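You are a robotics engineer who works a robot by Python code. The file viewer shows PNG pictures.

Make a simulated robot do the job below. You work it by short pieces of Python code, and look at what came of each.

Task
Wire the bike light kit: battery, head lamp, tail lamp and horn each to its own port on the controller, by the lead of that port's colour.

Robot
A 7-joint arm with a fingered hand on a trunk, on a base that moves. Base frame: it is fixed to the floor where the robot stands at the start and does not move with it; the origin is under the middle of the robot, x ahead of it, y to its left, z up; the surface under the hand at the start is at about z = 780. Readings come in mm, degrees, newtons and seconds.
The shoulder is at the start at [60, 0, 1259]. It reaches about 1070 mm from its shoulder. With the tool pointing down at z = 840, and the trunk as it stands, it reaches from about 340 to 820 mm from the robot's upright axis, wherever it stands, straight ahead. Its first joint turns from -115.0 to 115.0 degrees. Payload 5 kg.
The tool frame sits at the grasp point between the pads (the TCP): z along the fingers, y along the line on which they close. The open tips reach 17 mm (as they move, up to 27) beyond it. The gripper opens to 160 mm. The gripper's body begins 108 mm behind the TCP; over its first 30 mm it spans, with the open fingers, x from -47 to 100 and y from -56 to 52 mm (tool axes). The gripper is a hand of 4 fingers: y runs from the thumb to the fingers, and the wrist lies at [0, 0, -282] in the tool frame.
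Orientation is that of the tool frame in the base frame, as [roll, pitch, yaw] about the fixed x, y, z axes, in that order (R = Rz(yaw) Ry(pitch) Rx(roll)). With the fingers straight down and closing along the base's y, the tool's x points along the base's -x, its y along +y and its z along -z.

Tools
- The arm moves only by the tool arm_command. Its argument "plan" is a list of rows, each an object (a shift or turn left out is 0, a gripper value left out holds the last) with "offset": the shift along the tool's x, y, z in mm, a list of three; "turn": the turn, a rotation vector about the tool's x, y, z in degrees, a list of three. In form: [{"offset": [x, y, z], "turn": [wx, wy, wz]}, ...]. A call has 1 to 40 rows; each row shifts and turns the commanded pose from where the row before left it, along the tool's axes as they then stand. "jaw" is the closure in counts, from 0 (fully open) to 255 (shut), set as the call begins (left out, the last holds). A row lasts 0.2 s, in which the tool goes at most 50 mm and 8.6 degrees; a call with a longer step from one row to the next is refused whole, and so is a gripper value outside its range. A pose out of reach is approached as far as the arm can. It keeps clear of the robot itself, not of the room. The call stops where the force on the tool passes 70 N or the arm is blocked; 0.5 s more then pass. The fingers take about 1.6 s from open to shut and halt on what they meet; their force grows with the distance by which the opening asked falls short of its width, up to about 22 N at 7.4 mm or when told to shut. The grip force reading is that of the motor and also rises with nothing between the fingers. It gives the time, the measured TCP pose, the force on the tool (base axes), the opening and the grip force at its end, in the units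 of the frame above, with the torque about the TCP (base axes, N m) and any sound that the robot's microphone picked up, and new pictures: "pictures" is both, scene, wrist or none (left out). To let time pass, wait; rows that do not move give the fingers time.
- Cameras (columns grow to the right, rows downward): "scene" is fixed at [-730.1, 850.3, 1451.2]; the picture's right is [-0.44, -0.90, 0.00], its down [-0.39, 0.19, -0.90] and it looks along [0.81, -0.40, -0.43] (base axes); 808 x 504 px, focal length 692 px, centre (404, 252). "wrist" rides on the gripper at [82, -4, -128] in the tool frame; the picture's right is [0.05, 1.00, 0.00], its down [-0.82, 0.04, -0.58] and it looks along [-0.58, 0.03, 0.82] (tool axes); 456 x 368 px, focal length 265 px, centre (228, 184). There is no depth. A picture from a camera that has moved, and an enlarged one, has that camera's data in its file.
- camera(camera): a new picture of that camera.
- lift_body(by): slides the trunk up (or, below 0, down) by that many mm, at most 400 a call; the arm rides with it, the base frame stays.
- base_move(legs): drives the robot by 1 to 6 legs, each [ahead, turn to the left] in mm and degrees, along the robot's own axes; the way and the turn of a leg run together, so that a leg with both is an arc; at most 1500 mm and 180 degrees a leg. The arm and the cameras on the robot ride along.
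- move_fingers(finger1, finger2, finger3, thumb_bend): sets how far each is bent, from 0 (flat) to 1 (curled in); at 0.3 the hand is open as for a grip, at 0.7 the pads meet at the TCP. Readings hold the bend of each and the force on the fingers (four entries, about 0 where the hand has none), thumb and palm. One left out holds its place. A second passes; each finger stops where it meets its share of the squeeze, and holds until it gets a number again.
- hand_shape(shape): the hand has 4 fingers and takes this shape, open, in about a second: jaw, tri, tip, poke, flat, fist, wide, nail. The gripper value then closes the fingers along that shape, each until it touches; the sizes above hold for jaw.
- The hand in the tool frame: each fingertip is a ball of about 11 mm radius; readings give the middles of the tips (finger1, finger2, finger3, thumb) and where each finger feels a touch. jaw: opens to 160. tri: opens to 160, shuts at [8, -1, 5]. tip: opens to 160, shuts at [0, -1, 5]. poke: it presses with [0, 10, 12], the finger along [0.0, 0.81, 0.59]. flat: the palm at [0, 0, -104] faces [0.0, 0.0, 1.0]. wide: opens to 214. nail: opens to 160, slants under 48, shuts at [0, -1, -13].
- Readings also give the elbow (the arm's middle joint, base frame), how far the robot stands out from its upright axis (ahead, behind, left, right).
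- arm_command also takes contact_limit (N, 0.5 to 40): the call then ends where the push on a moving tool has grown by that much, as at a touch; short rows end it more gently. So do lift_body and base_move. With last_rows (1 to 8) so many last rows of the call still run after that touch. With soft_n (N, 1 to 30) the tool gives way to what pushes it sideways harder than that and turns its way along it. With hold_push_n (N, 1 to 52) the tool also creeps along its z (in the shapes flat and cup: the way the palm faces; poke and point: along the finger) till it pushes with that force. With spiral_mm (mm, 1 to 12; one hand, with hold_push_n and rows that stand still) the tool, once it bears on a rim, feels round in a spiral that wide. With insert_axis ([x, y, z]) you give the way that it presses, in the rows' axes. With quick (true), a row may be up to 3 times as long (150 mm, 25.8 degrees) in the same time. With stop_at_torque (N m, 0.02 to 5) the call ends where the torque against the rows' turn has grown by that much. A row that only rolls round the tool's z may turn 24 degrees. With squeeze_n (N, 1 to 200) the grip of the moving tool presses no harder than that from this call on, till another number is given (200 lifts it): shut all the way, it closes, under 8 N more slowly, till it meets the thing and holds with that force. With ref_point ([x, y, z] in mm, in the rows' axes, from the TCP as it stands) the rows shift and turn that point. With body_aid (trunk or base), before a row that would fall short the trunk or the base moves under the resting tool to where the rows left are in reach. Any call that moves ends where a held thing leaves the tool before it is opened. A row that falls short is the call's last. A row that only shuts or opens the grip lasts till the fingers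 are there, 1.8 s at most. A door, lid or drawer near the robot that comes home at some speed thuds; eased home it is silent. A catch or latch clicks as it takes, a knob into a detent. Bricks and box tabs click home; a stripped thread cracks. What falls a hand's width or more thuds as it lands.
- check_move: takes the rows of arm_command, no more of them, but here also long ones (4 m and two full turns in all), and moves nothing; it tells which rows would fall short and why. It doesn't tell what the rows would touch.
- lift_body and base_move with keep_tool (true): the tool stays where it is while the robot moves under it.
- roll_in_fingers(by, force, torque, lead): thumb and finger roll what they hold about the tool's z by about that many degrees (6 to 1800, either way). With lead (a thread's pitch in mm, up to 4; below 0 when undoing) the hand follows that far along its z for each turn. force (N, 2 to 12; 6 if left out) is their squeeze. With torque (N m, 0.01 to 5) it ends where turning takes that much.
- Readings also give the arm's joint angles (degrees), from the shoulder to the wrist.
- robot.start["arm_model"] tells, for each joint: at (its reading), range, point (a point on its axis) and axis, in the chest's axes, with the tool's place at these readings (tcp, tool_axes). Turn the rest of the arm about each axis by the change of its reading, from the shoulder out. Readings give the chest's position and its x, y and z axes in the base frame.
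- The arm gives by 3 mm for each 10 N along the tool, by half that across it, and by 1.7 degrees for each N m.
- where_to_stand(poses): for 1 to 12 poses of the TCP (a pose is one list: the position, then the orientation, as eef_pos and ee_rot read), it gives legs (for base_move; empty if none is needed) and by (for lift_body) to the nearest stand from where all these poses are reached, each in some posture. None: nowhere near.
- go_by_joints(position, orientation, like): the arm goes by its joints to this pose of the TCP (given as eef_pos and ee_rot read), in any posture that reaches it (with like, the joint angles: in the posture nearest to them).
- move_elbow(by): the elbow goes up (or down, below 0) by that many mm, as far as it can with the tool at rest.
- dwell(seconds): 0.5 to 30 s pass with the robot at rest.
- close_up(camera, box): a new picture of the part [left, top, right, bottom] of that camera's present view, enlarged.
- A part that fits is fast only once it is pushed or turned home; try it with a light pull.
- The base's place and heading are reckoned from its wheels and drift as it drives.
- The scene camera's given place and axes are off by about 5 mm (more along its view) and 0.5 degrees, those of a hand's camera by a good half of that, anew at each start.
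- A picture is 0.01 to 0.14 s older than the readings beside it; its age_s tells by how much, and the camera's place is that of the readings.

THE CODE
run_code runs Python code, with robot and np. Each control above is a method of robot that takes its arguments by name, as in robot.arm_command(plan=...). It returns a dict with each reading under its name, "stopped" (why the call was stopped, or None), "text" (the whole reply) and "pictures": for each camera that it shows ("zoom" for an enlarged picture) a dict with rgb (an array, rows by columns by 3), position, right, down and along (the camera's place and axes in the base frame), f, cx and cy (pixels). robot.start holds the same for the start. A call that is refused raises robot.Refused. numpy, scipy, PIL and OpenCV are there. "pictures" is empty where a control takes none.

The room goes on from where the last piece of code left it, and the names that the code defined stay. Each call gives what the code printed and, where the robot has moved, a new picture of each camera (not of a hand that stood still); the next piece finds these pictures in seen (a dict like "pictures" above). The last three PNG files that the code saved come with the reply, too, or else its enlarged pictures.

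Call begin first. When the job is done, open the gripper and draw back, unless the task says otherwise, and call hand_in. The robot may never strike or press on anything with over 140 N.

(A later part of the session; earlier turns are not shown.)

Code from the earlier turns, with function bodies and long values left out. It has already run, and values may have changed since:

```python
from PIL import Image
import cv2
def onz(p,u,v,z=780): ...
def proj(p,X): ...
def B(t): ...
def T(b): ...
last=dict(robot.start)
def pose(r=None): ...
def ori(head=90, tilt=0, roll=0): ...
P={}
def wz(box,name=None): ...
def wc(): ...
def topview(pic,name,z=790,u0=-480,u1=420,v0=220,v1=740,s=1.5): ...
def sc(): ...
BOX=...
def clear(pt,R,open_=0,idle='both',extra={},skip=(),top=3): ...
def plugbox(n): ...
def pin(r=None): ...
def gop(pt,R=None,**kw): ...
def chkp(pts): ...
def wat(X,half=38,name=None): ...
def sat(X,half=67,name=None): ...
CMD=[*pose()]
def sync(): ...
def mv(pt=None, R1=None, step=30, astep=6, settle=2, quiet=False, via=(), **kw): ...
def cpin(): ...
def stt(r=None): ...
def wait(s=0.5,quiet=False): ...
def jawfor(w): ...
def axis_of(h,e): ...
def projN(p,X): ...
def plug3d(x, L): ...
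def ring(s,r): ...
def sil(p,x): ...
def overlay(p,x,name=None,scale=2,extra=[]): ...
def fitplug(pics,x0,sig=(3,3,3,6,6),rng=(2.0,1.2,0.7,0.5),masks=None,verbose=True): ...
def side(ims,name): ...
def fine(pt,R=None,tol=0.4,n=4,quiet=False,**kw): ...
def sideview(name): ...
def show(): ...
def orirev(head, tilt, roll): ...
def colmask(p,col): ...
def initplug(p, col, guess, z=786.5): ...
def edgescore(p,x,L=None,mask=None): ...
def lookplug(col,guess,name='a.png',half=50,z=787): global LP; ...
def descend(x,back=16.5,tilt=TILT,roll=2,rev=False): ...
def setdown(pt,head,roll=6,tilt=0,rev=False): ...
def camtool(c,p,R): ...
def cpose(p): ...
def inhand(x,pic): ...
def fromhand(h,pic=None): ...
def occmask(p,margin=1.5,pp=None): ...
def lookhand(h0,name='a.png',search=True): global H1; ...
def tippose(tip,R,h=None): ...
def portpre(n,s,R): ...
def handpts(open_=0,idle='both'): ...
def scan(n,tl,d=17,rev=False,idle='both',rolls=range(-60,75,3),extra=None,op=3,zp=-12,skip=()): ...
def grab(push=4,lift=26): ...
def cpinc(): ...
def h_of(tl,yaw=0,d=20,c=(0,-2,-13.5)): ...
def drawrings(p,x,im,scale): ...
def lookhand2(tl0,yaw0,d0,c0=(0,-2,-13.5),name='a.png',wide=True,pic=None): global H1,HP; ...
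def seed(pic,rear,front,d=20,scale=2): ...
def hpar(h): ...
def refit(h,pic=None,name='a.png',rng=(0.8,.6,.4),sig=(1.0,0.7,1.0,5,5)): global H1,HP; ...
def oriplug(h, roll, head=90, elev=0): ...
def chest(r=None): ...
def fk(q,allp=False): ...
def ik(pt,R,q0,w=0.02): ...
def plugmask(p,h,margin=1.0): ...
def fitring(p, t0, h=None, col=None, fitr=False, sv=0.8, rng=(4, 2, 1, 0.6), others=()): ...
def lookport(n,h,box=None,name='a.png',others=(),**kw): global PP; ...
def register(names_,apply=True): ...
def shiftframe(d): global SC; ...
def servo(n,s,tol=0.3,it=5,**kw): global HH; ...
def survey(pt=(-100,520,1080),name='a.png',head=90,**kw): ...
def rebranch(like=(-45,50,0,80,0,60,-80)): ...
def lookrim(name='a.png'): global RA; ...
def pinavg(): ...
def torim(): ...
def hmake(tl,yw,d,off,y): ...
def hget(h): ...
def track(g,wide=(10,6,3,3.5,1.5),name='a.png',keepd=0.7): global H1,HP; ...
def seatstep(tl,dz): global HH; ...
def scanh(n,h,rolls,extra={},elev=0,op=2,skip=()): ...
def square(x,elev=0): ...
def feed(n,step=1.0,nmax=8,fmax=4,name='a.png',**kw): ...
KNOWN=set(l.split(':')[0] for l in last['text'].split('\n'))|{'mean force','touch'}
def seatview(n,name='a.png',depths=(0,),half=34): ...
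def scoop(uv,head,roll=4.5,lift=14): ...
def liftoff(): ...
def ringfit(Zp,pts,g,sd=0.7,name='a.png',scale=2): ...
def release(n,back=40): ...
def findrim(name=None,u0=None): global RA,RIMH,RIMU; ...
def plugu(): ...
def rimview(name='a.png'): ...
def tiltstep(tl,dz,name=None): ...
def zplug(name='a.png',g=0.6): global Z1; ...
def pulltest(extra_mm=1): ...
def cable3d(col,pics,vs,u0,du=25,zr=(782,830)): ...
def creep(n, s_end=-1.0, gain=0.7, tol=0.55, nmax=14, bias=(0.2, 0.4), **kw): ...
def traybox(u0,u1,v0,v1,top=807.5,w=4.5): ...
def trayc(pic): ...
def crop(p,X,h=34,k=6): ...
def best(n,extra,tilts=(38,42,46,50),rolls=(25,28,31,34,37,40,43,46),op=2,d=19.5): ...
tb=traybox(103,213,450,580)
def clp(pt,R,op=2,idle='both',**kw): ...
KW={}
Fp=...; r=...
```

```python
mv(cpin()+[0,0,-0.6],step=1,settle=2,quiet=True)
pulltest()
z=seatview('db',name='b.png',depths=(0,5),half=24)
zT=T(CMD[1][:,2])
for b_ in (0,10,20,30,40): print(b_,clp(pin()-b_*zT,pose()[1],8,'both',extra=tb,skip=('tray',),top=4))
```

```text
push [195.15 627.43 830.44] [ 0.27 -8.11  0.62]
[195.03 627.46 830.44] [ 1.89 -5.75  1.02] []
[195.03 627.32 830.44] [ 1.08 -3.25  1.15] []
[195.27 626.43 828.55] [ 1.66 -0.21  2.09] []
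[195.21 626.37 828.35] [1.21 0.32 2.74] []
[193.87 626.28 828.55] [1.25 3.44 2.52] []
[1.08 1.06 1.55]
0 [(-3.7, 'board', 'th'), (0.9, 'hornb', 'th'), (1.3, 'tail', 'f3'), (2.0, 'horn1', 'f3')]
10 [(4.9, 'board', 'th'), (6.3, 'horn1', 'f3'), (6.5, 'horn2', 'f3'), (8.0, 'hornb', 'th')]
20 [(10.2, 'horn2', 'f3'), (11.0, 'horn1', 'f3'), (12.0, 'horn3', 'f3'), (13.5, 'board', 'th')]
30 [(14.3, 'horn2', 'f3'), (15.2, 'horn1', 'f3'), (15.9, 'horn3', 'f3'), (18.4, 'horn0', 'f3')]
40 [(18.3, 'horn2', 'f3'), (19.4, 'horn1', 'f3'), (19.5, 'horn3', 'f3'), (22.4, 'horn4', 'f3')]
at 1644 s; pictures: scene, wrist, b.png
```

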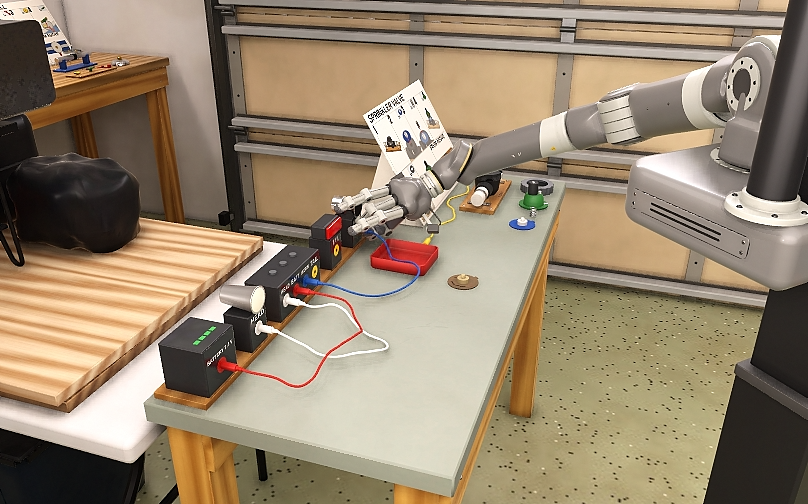

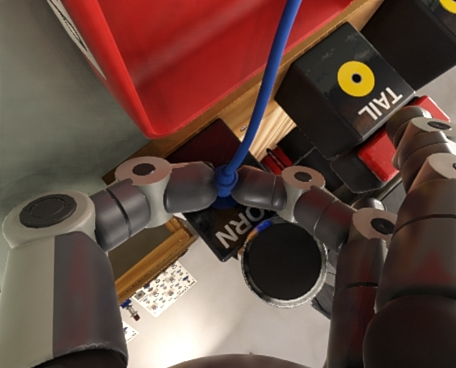

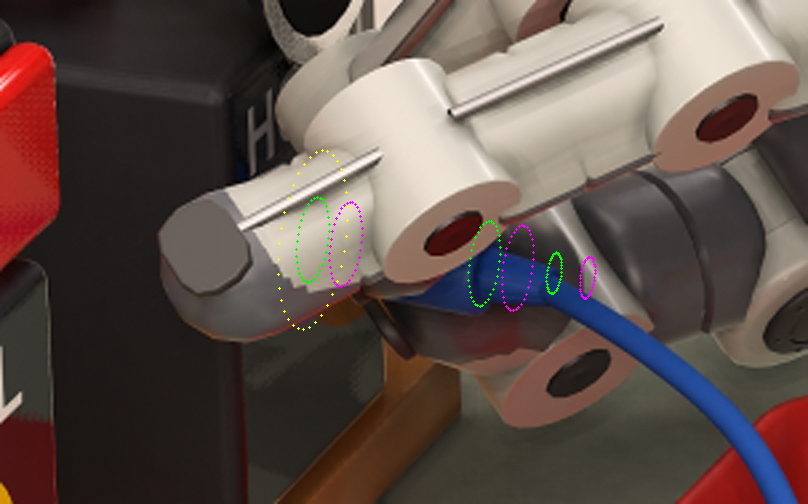

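```python
r=mv(cpin()+[0.8,0,2.0],step=1,settle=3)
r=mv(jaw=jawfor(17),settle=5);show()
r=mv(cpin()-12*zT,step=2,contact_limit=3);show()
r=mv(cpin()-28*zT,step=4,contact_limit=3)
mv(cpin()+[0,-30,70],step=10,quiet=True)
z=seatview('db',name='a.png',depths=(0,5))
```

```text
t 1645.6 pin [194.29 625.59 830.58] err [-2.86 -1.89  0.42] [ 0.03 -0.45  0.01] F [-0.07  0.35 -1.7 ] w 5.0 gf 22.4 ff [0.0, 18.3, 0.1, 0.0, 19.5, 0.1]  {'touch': [None, [-0.9, 4.1, -8.4], None, [-1.0, -6.4, -11.0]]}
t 1647.8 pin [195.02 626.31 830.54] err [-2.16 -1.17  0.42] [ 0.12 -0.31  0.12] F [ 0.14  0.14 -0.1 ] w 16.7 gf 0.1 ff [0.0, 0.1, 0.1, 0.1, 0.0, 0.0]  
nail [[30.1, 123.5, -15.2], [-0.1, 18.9, -11.9], [-30.0, 124.2, -14.8], [0.8, -21.1, -14.5]] w 16.7 gf 0.1 [0.0, 0.1, 0.1, 0.1, 0.0, 0.0] None
t 1649.8 pin [201.06 618.32 836.84] err [-2.15 -0.7   0.71] [ 0.12 -0.31  0.12] F [-0.64  0.35  0.  ] w 16.7 gf 0.0 ff [0.1, 0.0, 0.1, 0.0, 0.0, 0.0]  
nail [[30.1, 123.5, -15.2], [-0.1, 18.9, -11.9], [-30.0, 124.2, -14.8], [0.8, -21.1, -14.5]] w 16.7 gf 0.0 [0.1, 0.0, 0.1, 0.0, 0.0, 0.0] None
t 1651.8 pin [216.98 598.56 850.64] err [-0.27 -0.7   0.5 ] [ 0.12 -0.31  0.12] F [-0.63 -0.79 -0.2 ] w 16.7 gf 0.0 ff [0.0, 0.1, 0.0, 0.1, 0.0, 0.0]
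at 1654 s; pictures: scene, wrist, a.png
```

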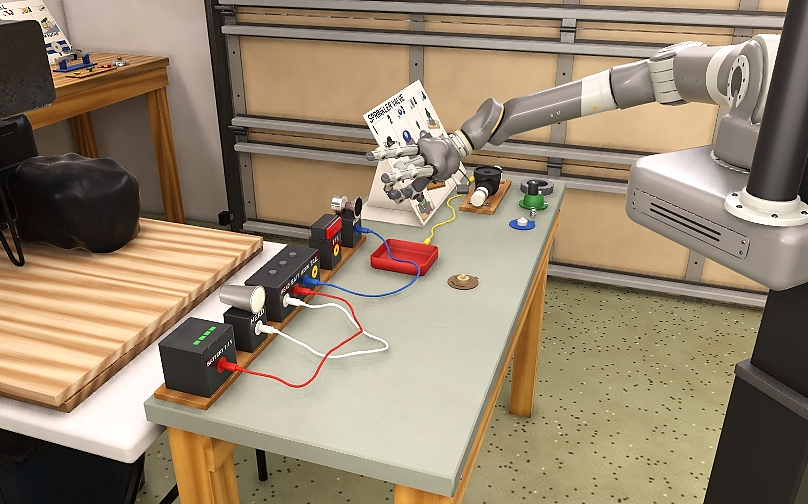

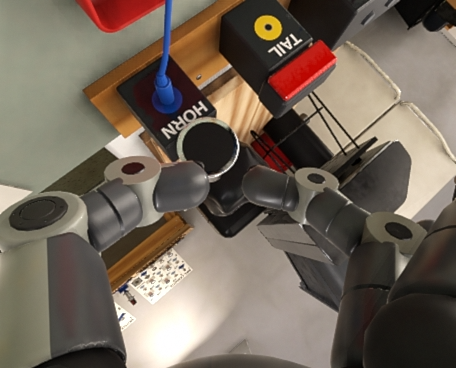

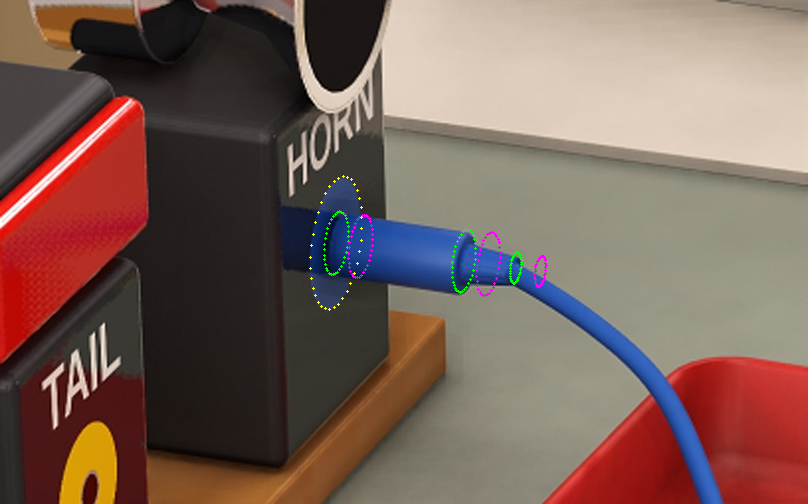

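```python
r=chkp([([200,520,980],ori(90,10,10)),([200,470,1080],ori(90,-20,0))])
mv([200,520,980],ori(90,10,10),step=20,astep=5,quiet=True)
A=survey(pt=(200,470,1080),name='a.png',u0=-140,u1=620,v0=230,v1=700,s=1.6)
z=sat([520,490,790],75);Image.fromarray(z['rgb']).save('b.png')
print(last['joint angles'])
```

```text
4 every row is in reach

[-6.3, 58.1, 29.8, 57.8, -66.0, 108.9, -135.5]
at 1660 s; pictures: scene, wrist, a.png, b.png
```

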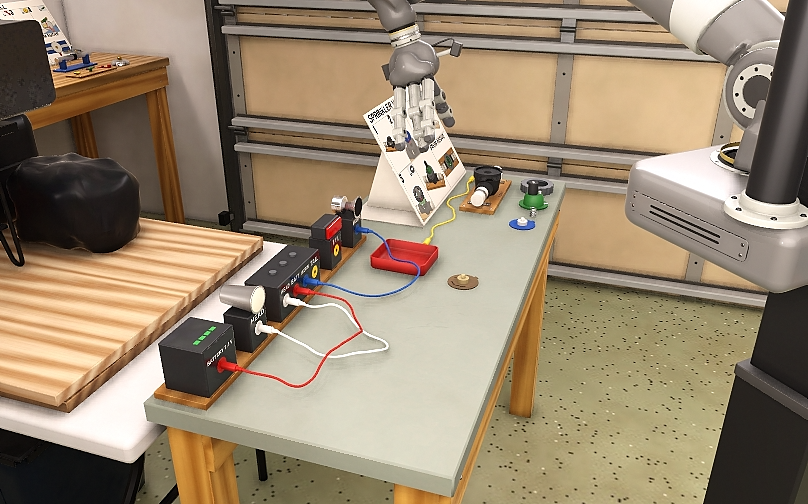

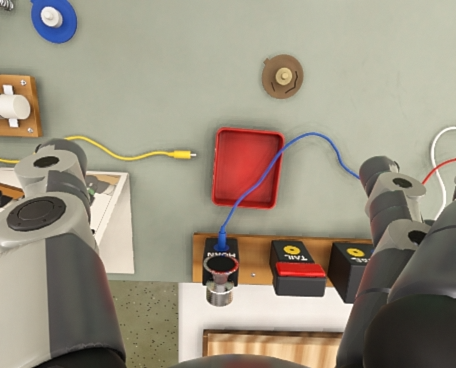

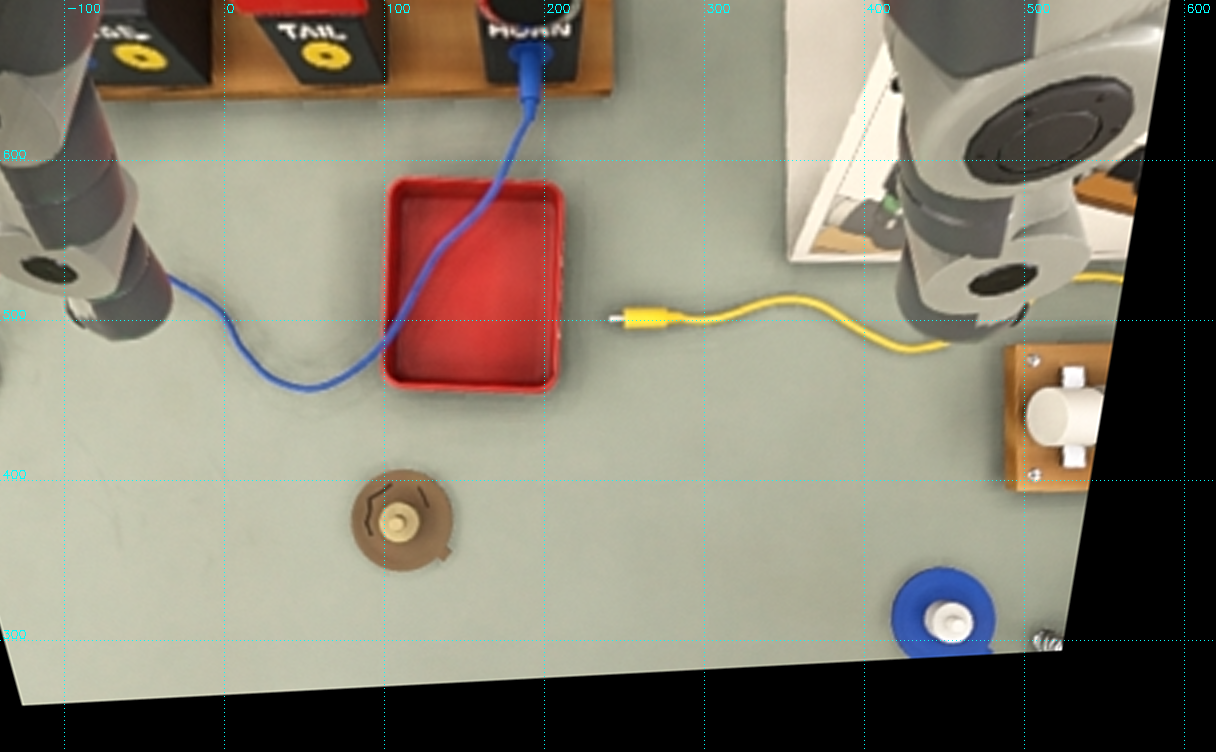

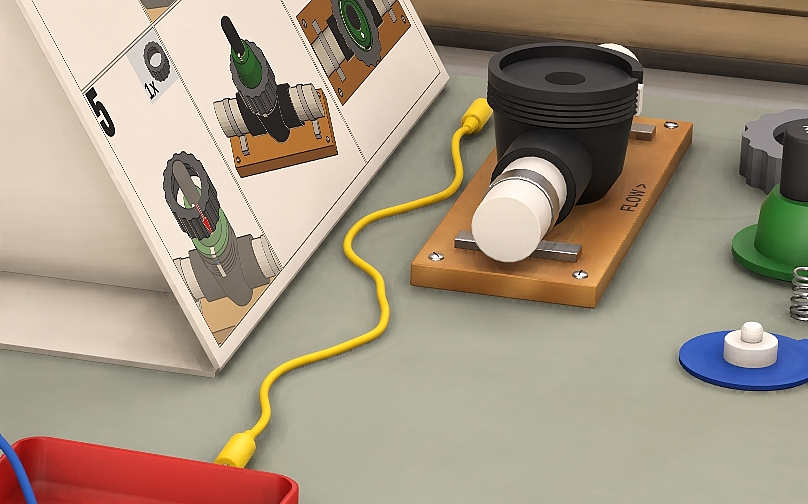

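```python
topview(A,'a.png',z=807,u0=60,u1=260,v0=420,v1=620,s=4)
tb=traybox(103,213,449,579)
best('dy',{**tb,'pb':plugbox('db'),'pcy':plugbox('cy'),'pcb':plugbox('cb')},tilts=(38,40,42,44),rolls=(28,30,32,34,36),d=19)
h=hmake(41,0,19,-1,-0.5);R=oriplug(h,32);pt=T(P['dy'])-T(R@h[0])
print(clear(pt,R,2,'both',extra={**tb,'pb':plugbox('db'),'pcy':plugbox('cy'),'pcb':plugbox('cb')},skip=('tray',),top=12))
print(clear(pt,R,2,'both',extra={'pcy':plugbox('cy')},skip=tuple(BOX),top=3))
for q in ([30,95,4.5],[30,124,-14.5],[-30,95,4.5],[-30,124,-14.5],[0,-45,-21]): print(q,pt+T(R@np.array(q)))
PIN=np.array([-0.5,-1.5,-13.5])
for tl in (2,20,42): print(tl,clp([175,452,819.5 if tl<10 else 816],ori(178,tl,min(7,tl/5)),2,'both',skip=('tray',),top=4))
PIN=np.array([0,-1.5,-7.])
print(clp([270,502,787],ori(180,0,0.5),12,'both',top=5))
r=chkp([([270,502,900],ori(135,0,0)),([270,502,840],ori(180,0,0.5)),([270,502,787],ori(180,0,0.5)),([175,452,830],ori(178,2,0)),([175,452,810],ori(178,42,7))])
```

```text
dy 38 32 [(3.0, 'tail', 'f3'), (3.8, 'ctl', 'f3')] | 34 2.3 | 36 1.8
dy 40 32 [(3.8, 'tail', 'f3'), (4.8, 'ctl', 'f3')] | 34 3.2 | 36 2.3
dy 42 32 [(4.5, 'tb', 'th'), (4.7, 'tail', 'f3')] | 30 2.7 | 34 2.6
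dy 44 32 [(3.1, 'tb', 'th'), (5.6, 'tail', 'f3')] | 30 2.4 | 34 1.3
[(4.2, 'tail', 'f3'), (5.2, 'tb', 'th'), (5.3, 'ctl', 'f3'), (6.3, 'pcy', 'f1'), (6.4, 'tail', 'f2'), (6.4, 'tail', 'th'), (10.6, 'board', 'th'), (18.5, 'pb', 'th'), (18.9, 'ctl', 'f1'), (19.5, 'table', 'th'), (24.8, 'tl', 'th'), (27.9, 'tl', 'cam')]
[(6.3, 'pcy', 'f1'), (46.0, 'pcy', 'f3'), (58.5, 'pcy', 'f2')]
[30, 95, 4.5] [-18.94 609.77 853.89]
[30, 124, -14.5] [-35.94 597.3  881.42]
[-30, 95, 4.5] [  1.92 655.05 887.28]
[-30, 124, -14.5] [-15.08 642.59 914.8 ]
[0, -45, -21] [120.41 615.68 812.72]
2 [(0.2, 'disc', 'f3'), (5.9, 'disck', 'f3'), (10.1, 'table', 'f1'), (12.2, 'table', 'f3')]
20 [(4.5, 'table', 'f1'), (4.8, 'disck', 'f3'), (12.9, 'disc', 'f3'), (23.1, 'table', 'th')]
42 [(3.2, 'table', 'f1'), (18.2, 'disck', 'f3'), (21.9, 'table', 'th'), (25.9, 'table', 'f2')]
[(-14.7, 'table', 'f1'), (-14.7, 'table', 'f3'), (1.7, 'table', 'f2'), (1.8, 'table', 'th'), (24.9, 'tray', 'f3')]
8 would fall short: row 3, 4, 5, 6, 7, 8 (row 3: joint 7 at its end (1 is at the shoulder); short by 15.0 mm and 12.0 degrees; another posture of the arm reaches the last pose; with body_aid the robot looks for a place from which the rows are in reach)
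at 1660 s; pictures: scene, wrist, a.png
```

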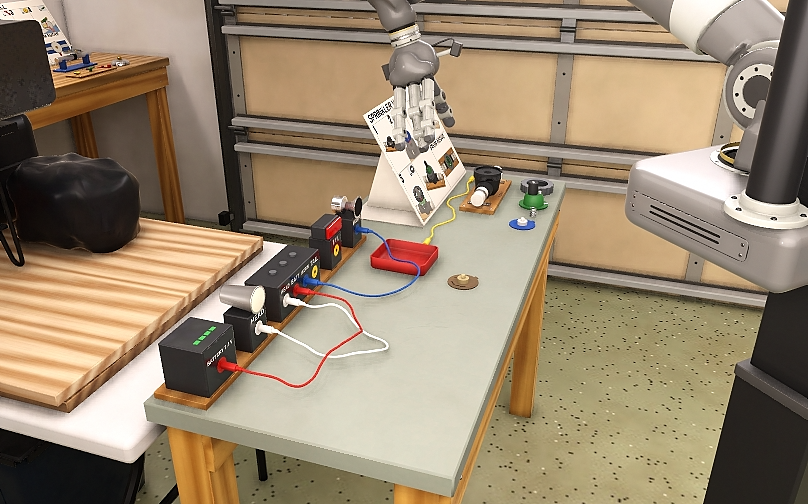

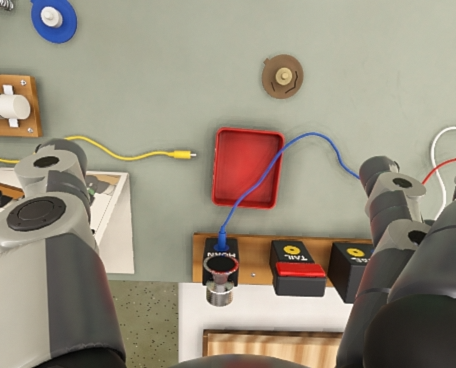

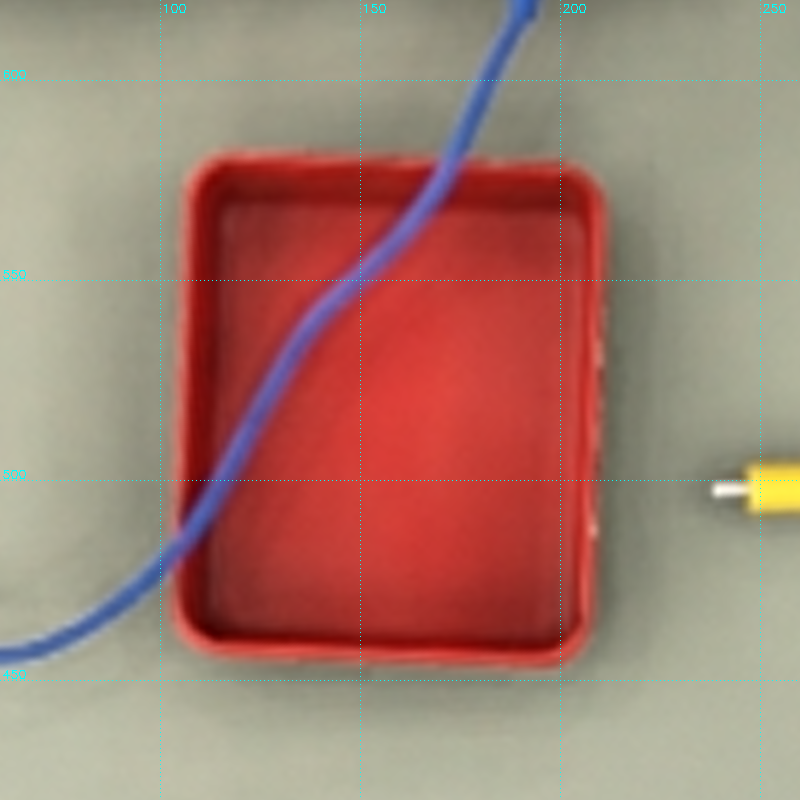

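```python
mv([60,440,1040],ori(90,0,0),jaw=jawfor(24),step=30,astep=6,quiet=True);sync()
print(last['joint angles'])
rebranch(like=(-45,45,-25,100,-140,-60,50))
print(pin())
h=hmake(40,0,19,-1,-0.5);Rcy=oriplug(h,37)
path=[([220,480,920],ori(135,0,0)),([270,502,840],ori(180,0,0.5)),([270,502,787],ori(180,0,0.5)),([183,456,830],ori(178,2,0)),([183,456,810],ori(178,42,7)),([150,428,850],ori(178,42,7)),([0,430,850],ori(170,42,7)),([-25,480,850],ori(120,42,15)),([-25,560,845],Rcy),([-25,625,831],Rcy)]
r=chkp(path)
```

```text
[5.2, 42.6, 45.7, 100.7, -54.3, 62.3, -94.4]
[ -53.26   37.62  -32.37  100.48 -139.45  -57.74   70.92] 0.002324027590835895
[-53.4, 37.7, -32.7, 100.4, -138.8, -58.0, 70.6] None
[  55.16  437.95 1042.  ]
17 every row is in reach
at 1669 s; pictures: scene, wrist
```

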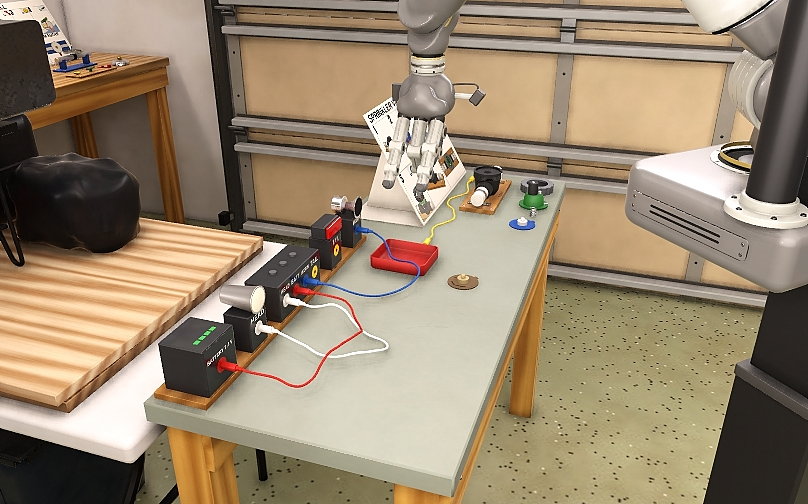

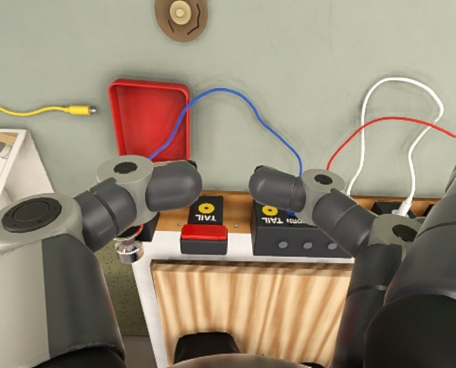

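```python
BOX['tray']=[103,212,453,583,780,808]
mv([268,502,880],ori(180,0,0.5),via=[([200,470,940],ori(135,0,0))],step=30,astep=7,quiet=True);sync()
mv([268,502,836],ori(180,0,0.5),step=15,quiet=True);wait(0.5,True)
x=lookplug('y',[263,501,180]);print(x)
```

```text
init [246.81 499.06 787.   182.     0.  ] (np.float64(6.774777886634249), array([247.29, 499.67, 787.  , 180.  ,   0.  ]))
fit [247.67 499.44 786.7  180.75  -1.56] med resid mm [0.07]
[247.67 499.44 786.7  180.75  -1.56]
at 1674 s; pictures: scene, wrist, a.png
```

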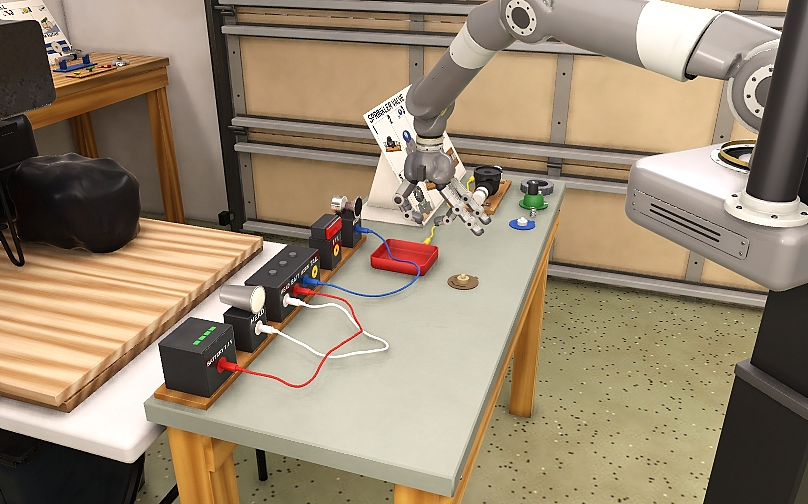

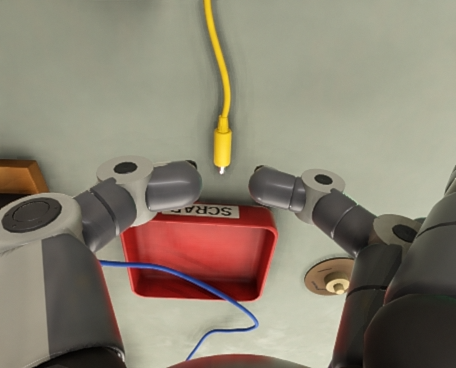

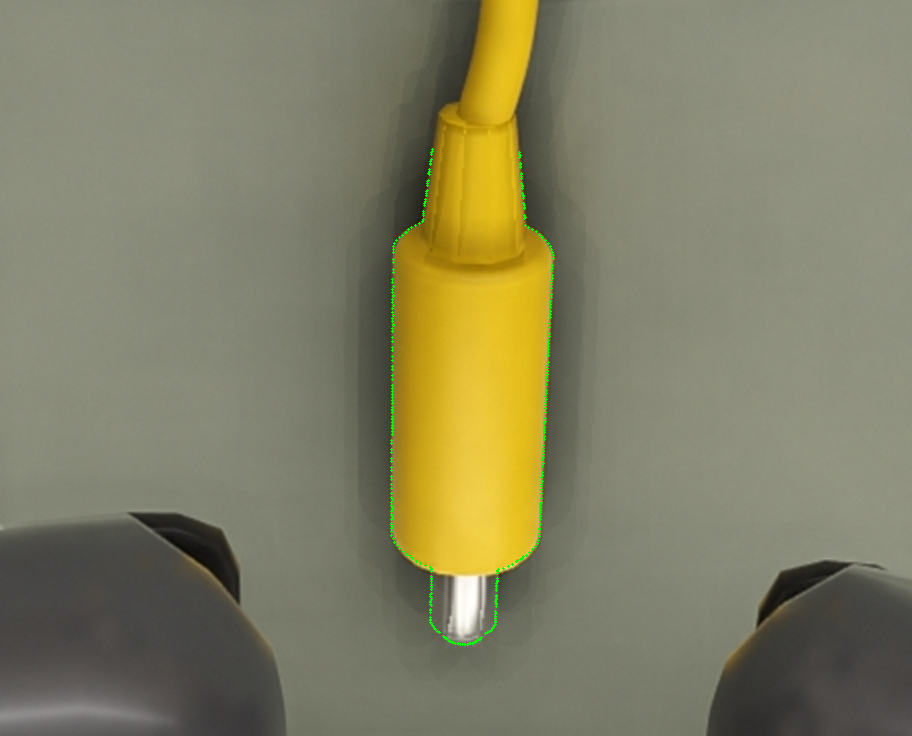

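```python
descend(x,back=18.0,tilt=0,roll=0.5)
z=wz([165,110,285,215]);Image.fromarray(cv2.resize(z['rgb'],None,fx=2,fy=2)).save('a.png')
x2=lookplug('y',[263,500,180],name='b.png');print(inhand(x2,LP))
```

```text
t 1679.2 pin [265.91 500.75 784.69] err [0. 0. 0.] [0. 0. 0.] F [-0.15  0.71  0.5 ] w 23.8 gf 0.0 ff [0.1, 0.7, 0.0, 0.0, 0.2, 0.0] STOP: stopped in row 9: the force on the tool changed by as much as was asked; the commanded pose now lies on the row's line, as far along as the tool got {'touch': [None, [-1.3, 17.4, -1.3], None, None]}
off target [0.24 1.13]
nail [[30.1, 124.7, -14.4], [0.1, 22.2, -12.0], [-30.1, 123.7, -12.6], [0.3, -25.6, -13.8]] w 23.8 gf 0.0 [0.1, 0.7, 0.0, 0.0, 0.2, 0.0] [None, [-1.3, 17.4, -1.3], None, None]
init [246.06 498.56 787.   182.     0.  ] (np.float64(6.957672306334867), array([247.54, 499.21, 787.  , 180.  ,   0.  ]))
fit [247.89 498.97 787.38 180.75  -0.75] med resid mm [0.04]
(array([-18.3 ,  -0.17,  -8.47]), array([-1.  , -0.  ,  0.01]))
at 1679 s; pictures: scene, wrist, a.png, b.png
```

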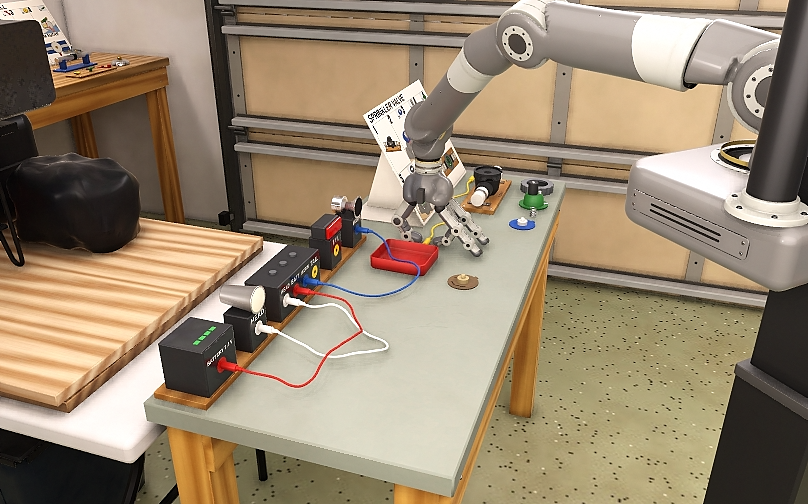

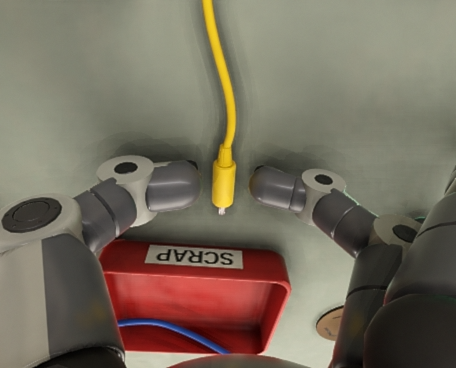

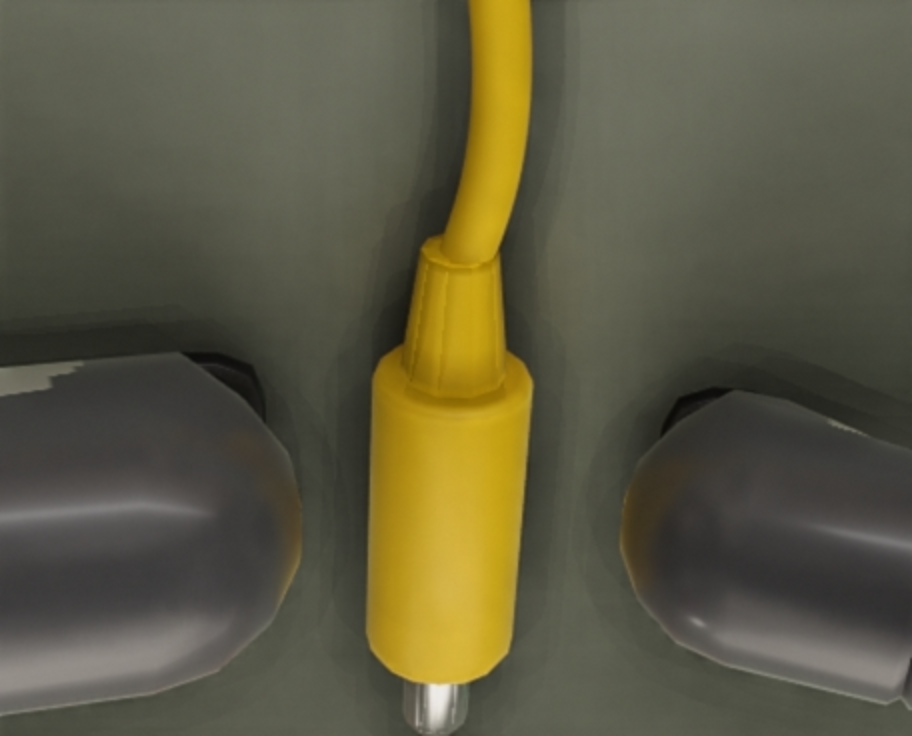

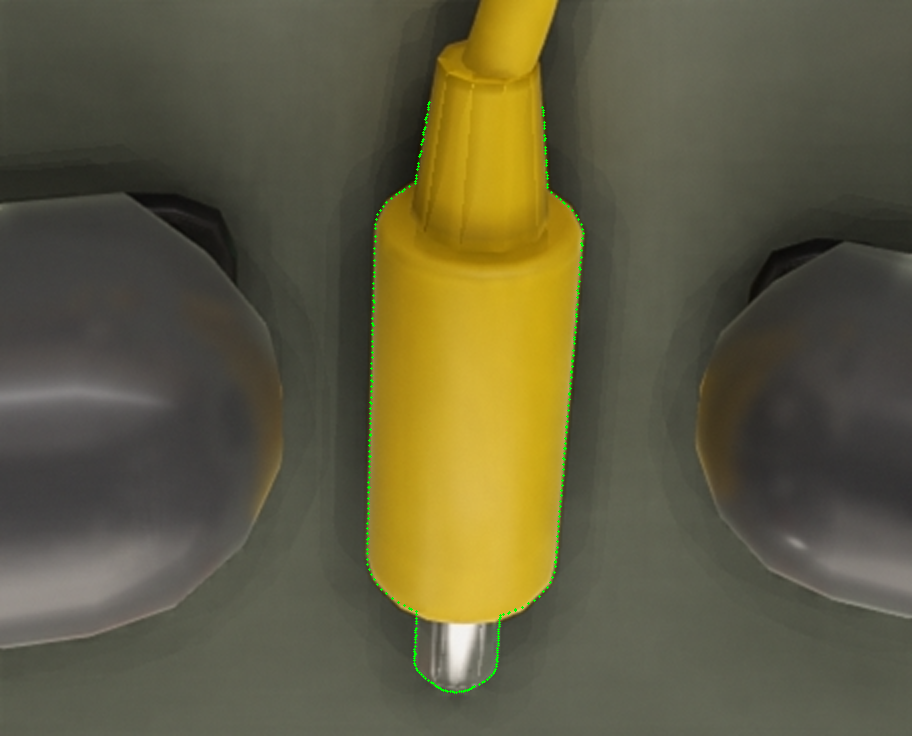

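```python
grab(lift=45)
COL='y'
HH=lookhand((np.array([-18,-1,-7.]),np.array([-1,0,0.])),name=None)
HH=track(hget(HH),wide=(4,3,1.5,1.5,1),name='b.png')
RIMH=178.2
def rimview2(name='a.png'):
    z=wz([165,20,285,260]);im=cv2.resize(z['rgb'],None,fx=2,fy=2)
    p,R=cpose(z);c=T(p+R@np.array([0,hpar(HH)[3][1],-7]))
    for s_ in np.arange(-30,80,3.):
        a=proj(z,B([c[0]+s_*np.cos(np.radians(RIMH)),c[1]+s_*np.sin(np.radians(RIMH)),807]))*2;cv2.circle(im,(int(a[0]),int(a[1])),1,(0,255,0),-1)
    Image.fromarray(im).save(name);print('plug',c)
Rs=ori(RIMH,2,3)
if last['grip_width']>4:
    mv([184,456.2,829],Rs,via=[([230,470,838],Rs)],step=12);show()
    rimview2()
```

```text
nail [[30.1, 124.7, -14.4], [0.1, 22.2, -12.0], [-30.1, 123.7, -12.6], [0.3, -25.6, -13.8]] w 24.3 gf 0.1 [0.0, 2.3, 0.0, 0.0, 1.7, 0.1] [None, [-1.0, 17.5, -2.5], None, [-0.1, -24.6, -2.5]]
nail [[30.2, 115.3, -5.6], [0.5, 11.8, -11.9], [-30.5, 114.6, -5.6], [-1.1, -16.8, -14.5]] w 6.6 gf 4.7 [4.2, 3.6, 4.1, 0.0, 4.0, 0.0] [[29.7, 114.5, 1.5], [0.0, 3.7, -9.9], [-29.7, 115.0, 2.2], [0.3, -7.4, -9.7]]
nail [[30.1, 111.1, -4.0], [0.5, 11.8, -11.9], [-30.6, 101.2, 1.9], [-1.1, -16.8, -14.5]] w 6.5 gf 4.9 [0.0, 3.8, 0.1, 0.0, 3.8, 0.0] [None, [0.1, 4.2, -10.1], None, [-0.6, -7.0, -10.5]]
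in hand [-20.3   -0.7   -8.31] tip [-29.76  -0.73  -9.24] tilt -5.6 yaw -0.2
   tilt -7.2 yaw -0.2 d 18.7 off -8.0 y -0.6 tip [-29.97  -0.75  -9.39]
t 1689.2 pin [183.63 455.79 825.2 ] err [-0.33 -0.43 -3.79] [-0.21 -0.29  0.17] F [-0.21 -0.5   0.5 ] w 6.5 gf 4.9 ff [0.0, 3.7, 0.1, 0.1, 3.7, 0.0]  {'touch': [None, [0.4, 3.7, -10.1], None, [0.1, -6.5, -10.7]]}
nail [[30.1, 111.1, -4.0], [0.5, 11.8, -11.9], [-30.6, 101.2, 1.9], [-1.1, -16.8, -14.5]] w 6.5 gf 4.9 [0.0, 3.7, 0.1, 0.1, 3.7, 0.0] [None, [0.4, 3.7, -10.1], None, [0.1, -6.5, -10.7]]
plug [185.02 454.79 827.06]
at 1689 s; pictures: scene, wrist, b.png, a.png
```

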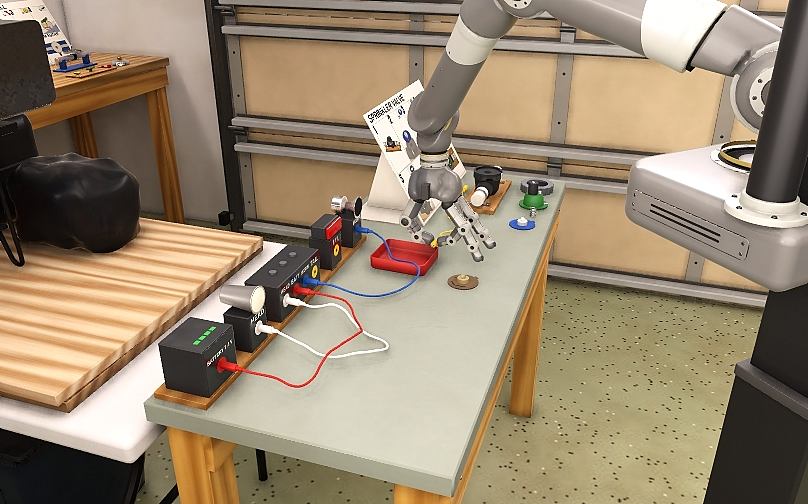

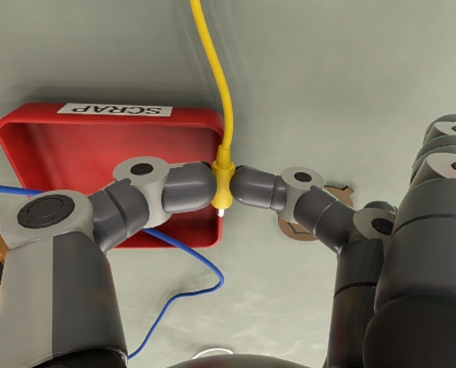

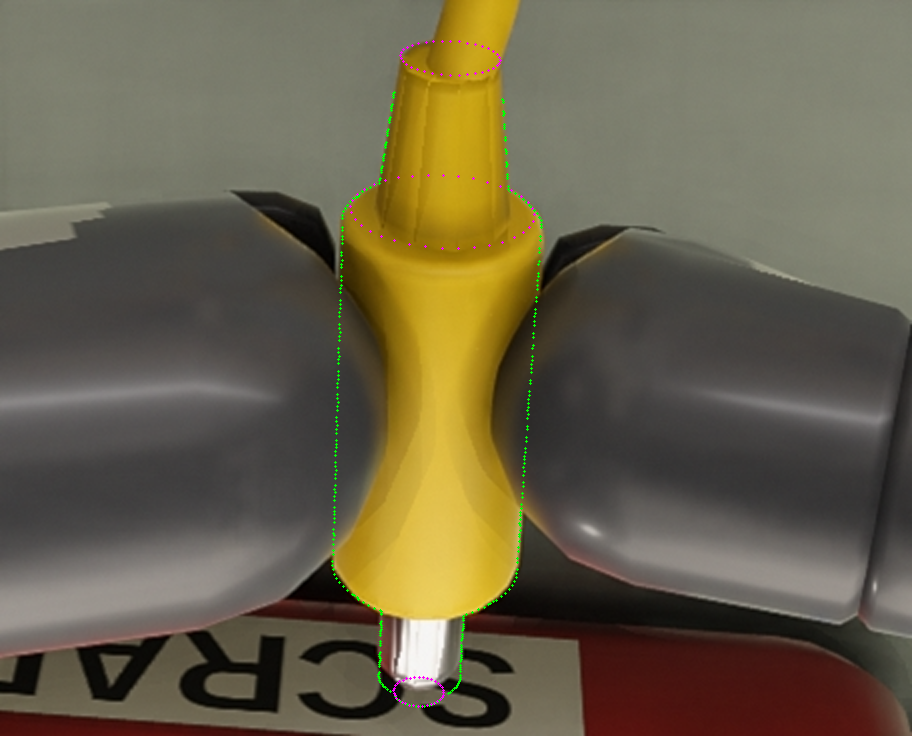

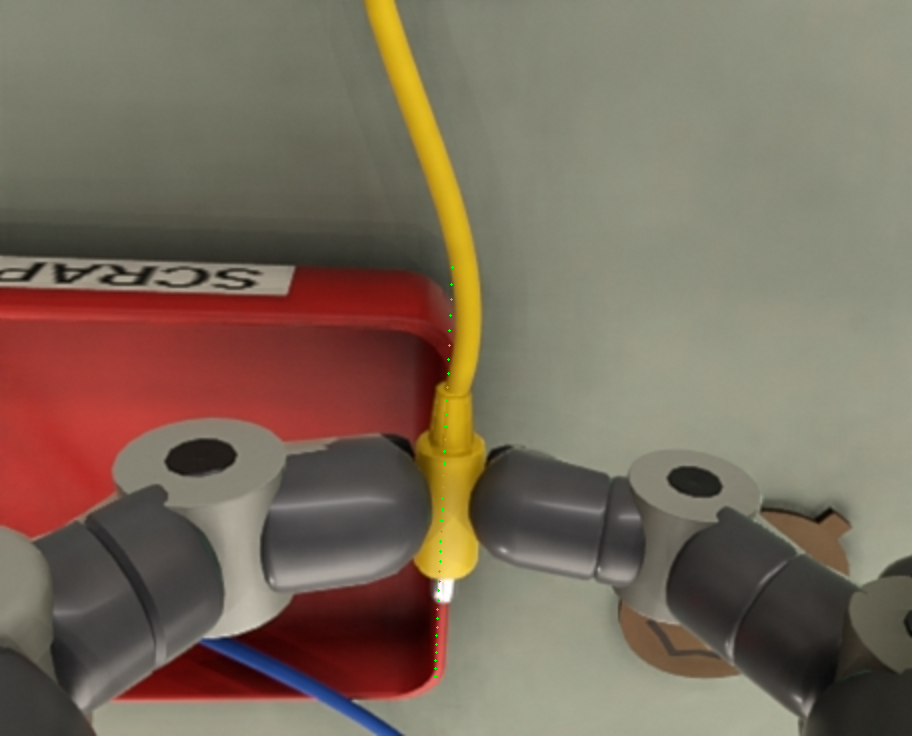

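```python
mv(cpin()+[0,0,-6],step=2,quiet=True)
r=mv(cpin()+[0,0,-14],step=1,contact_limit=2.5,settle=0);show()
z=wz([195,135,255,265]);im=cv2.resize(z['rgb'],None,fx=2,fy=2)
p,R=cpose(z);c=T(p+R@np.array([0,hpar(HH)[3][1],-7]))
for s_ in np.arange(-30,80,3.):
    a=proj(z,B([c[0]+s_*np.cos(np.radians(RIMH)),c[1]+s_*np.sin(np.radians(RIMH)),807]))*2;cv2.circle(im,(int(a[0]),int(a[1])),1,(0,255,0),-1)
Image.fromarray(im).save('a.png')
z=sat([160,410,800],60);Image.fromarray(z['rgb']).save('b.png')
```

```text
t 1693.6 pin [182.9  457.91 811.9 ] err [0. 0. 0.] [0. 0. 0.] F [-0.5   0.21  0.5 ] w 6.5 gf 4.7 ff [0.0, 3.6, 0.0, 0.0, 3.6, 0.1] STOP: stopped in row 13: the force on the tool changed by as much as was asked; the commanded pose now lies on the row's line, as far along as the tool got {'touch': [None, [-0.1, 4.0, -9.5], None, [0.8, -7.3, -10.0]]}
nail [[30.1, 111.1, -4.0], [0.5, 11.8, -11.9], [-30.6, 101.2, 1.9], [-1.1, -16.8, -14.5]] w 6.5 gf 4.7 [0.0, 3.6, 0.0, 0.0, 3.6, 0.1] [None, [-0.1, 4.0, -9.5], None, [0.8, -7.3, -10.0]]
at 1694 s; pictures: scene, wrist, a.png, b.png
```

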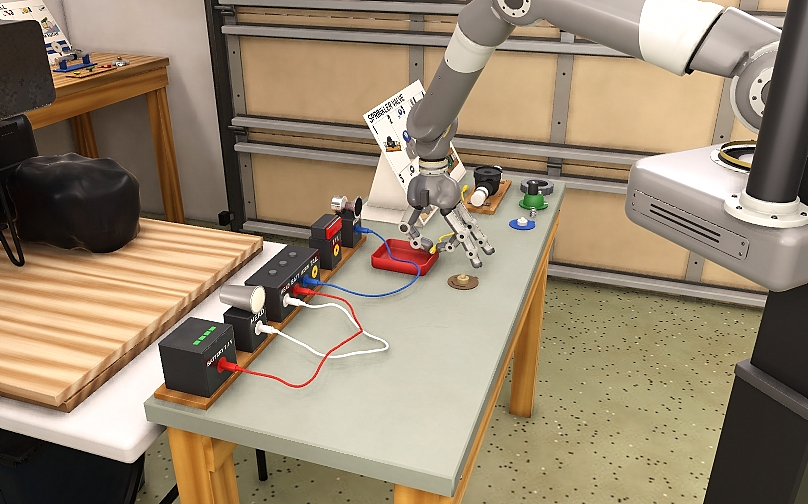

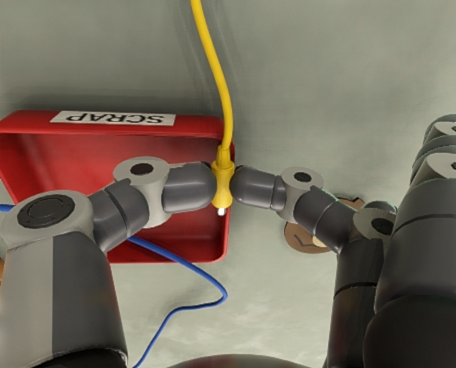

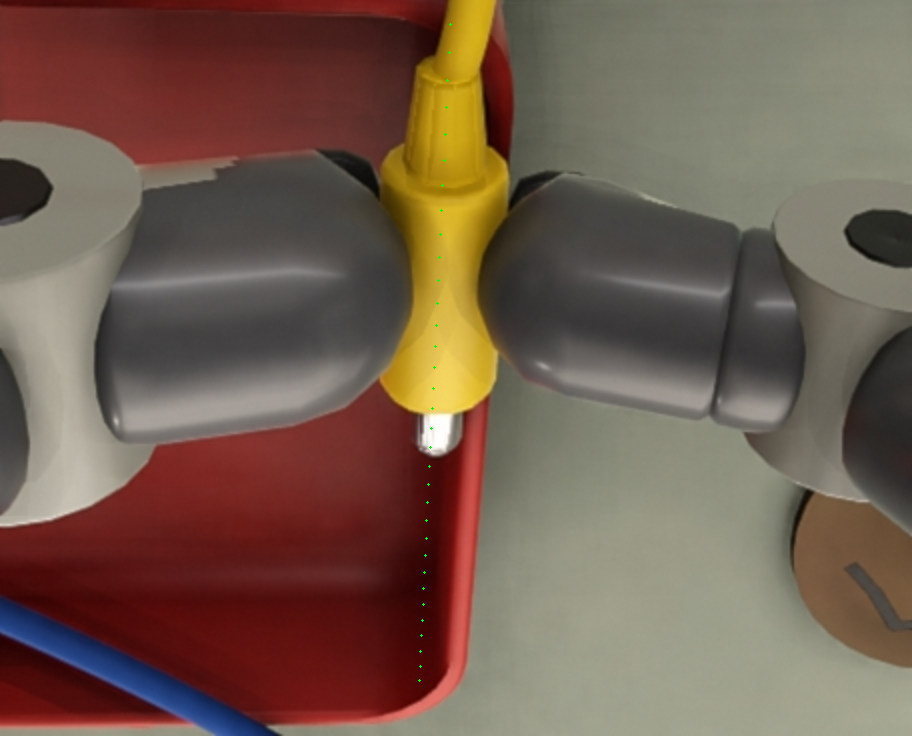

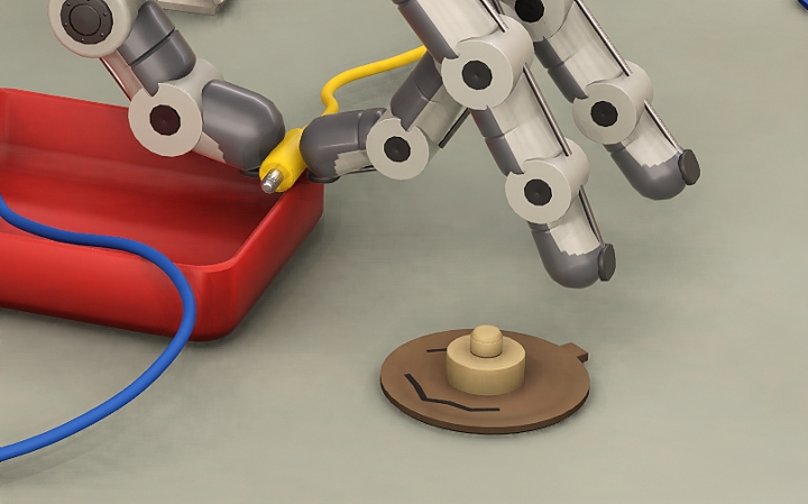

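```python
def rimv3(name='a.png'):
    global RZ
    z=RZ=wz([195,135,255,265]);im=cv2.resize(z['rgb'],None,fx=2,fy=2)
    p,R=cpose(z);c=T(p+R@np.array([0,hpar(HH)[3][1],-7]))
    for s_ in np.arange(-30,80,3.):
        a=proj(z,B([c[0]+s_*np.cos(np.radians(RIMH)),c[1]+s_*np.sin(np.radians(RIMH)),807]))*2;cv2.circle(im,(int(a[0]),int(a[1])),1,(0,255,0),-1)
    Image.fromarray(im).save(name);print('plug',c);return c
zz=wz([195,135,255,265])
for q in [(472,480),(461,630)]: print(T(onz(zz,q[0]/2,q[1]/2,807)) if True else None)
print(c)
```

```text
[142.99 452.65 807.  ]
[116.33 453.53 807.  ]
[184.33 456.41 812.83]
at 1694 s; pictures: 2035_zoom.png
```

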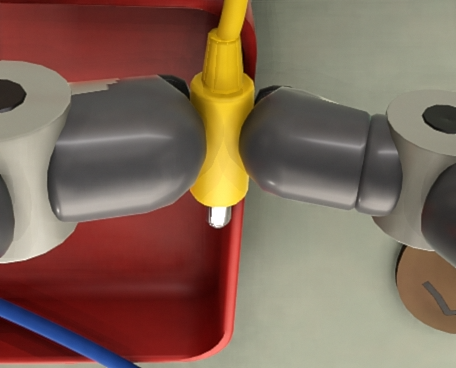

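```python
mv(cpin()+[0,0,5],step=1.5,quiet=True)
mv(cpin()+[-1,-5.0,0],step=1.5,quiet=True)
rimv3('b.png')
```

```text
plug [181.89 451.44 818.69]
at 1696 s; pictures: scene, wrist, b.png
```

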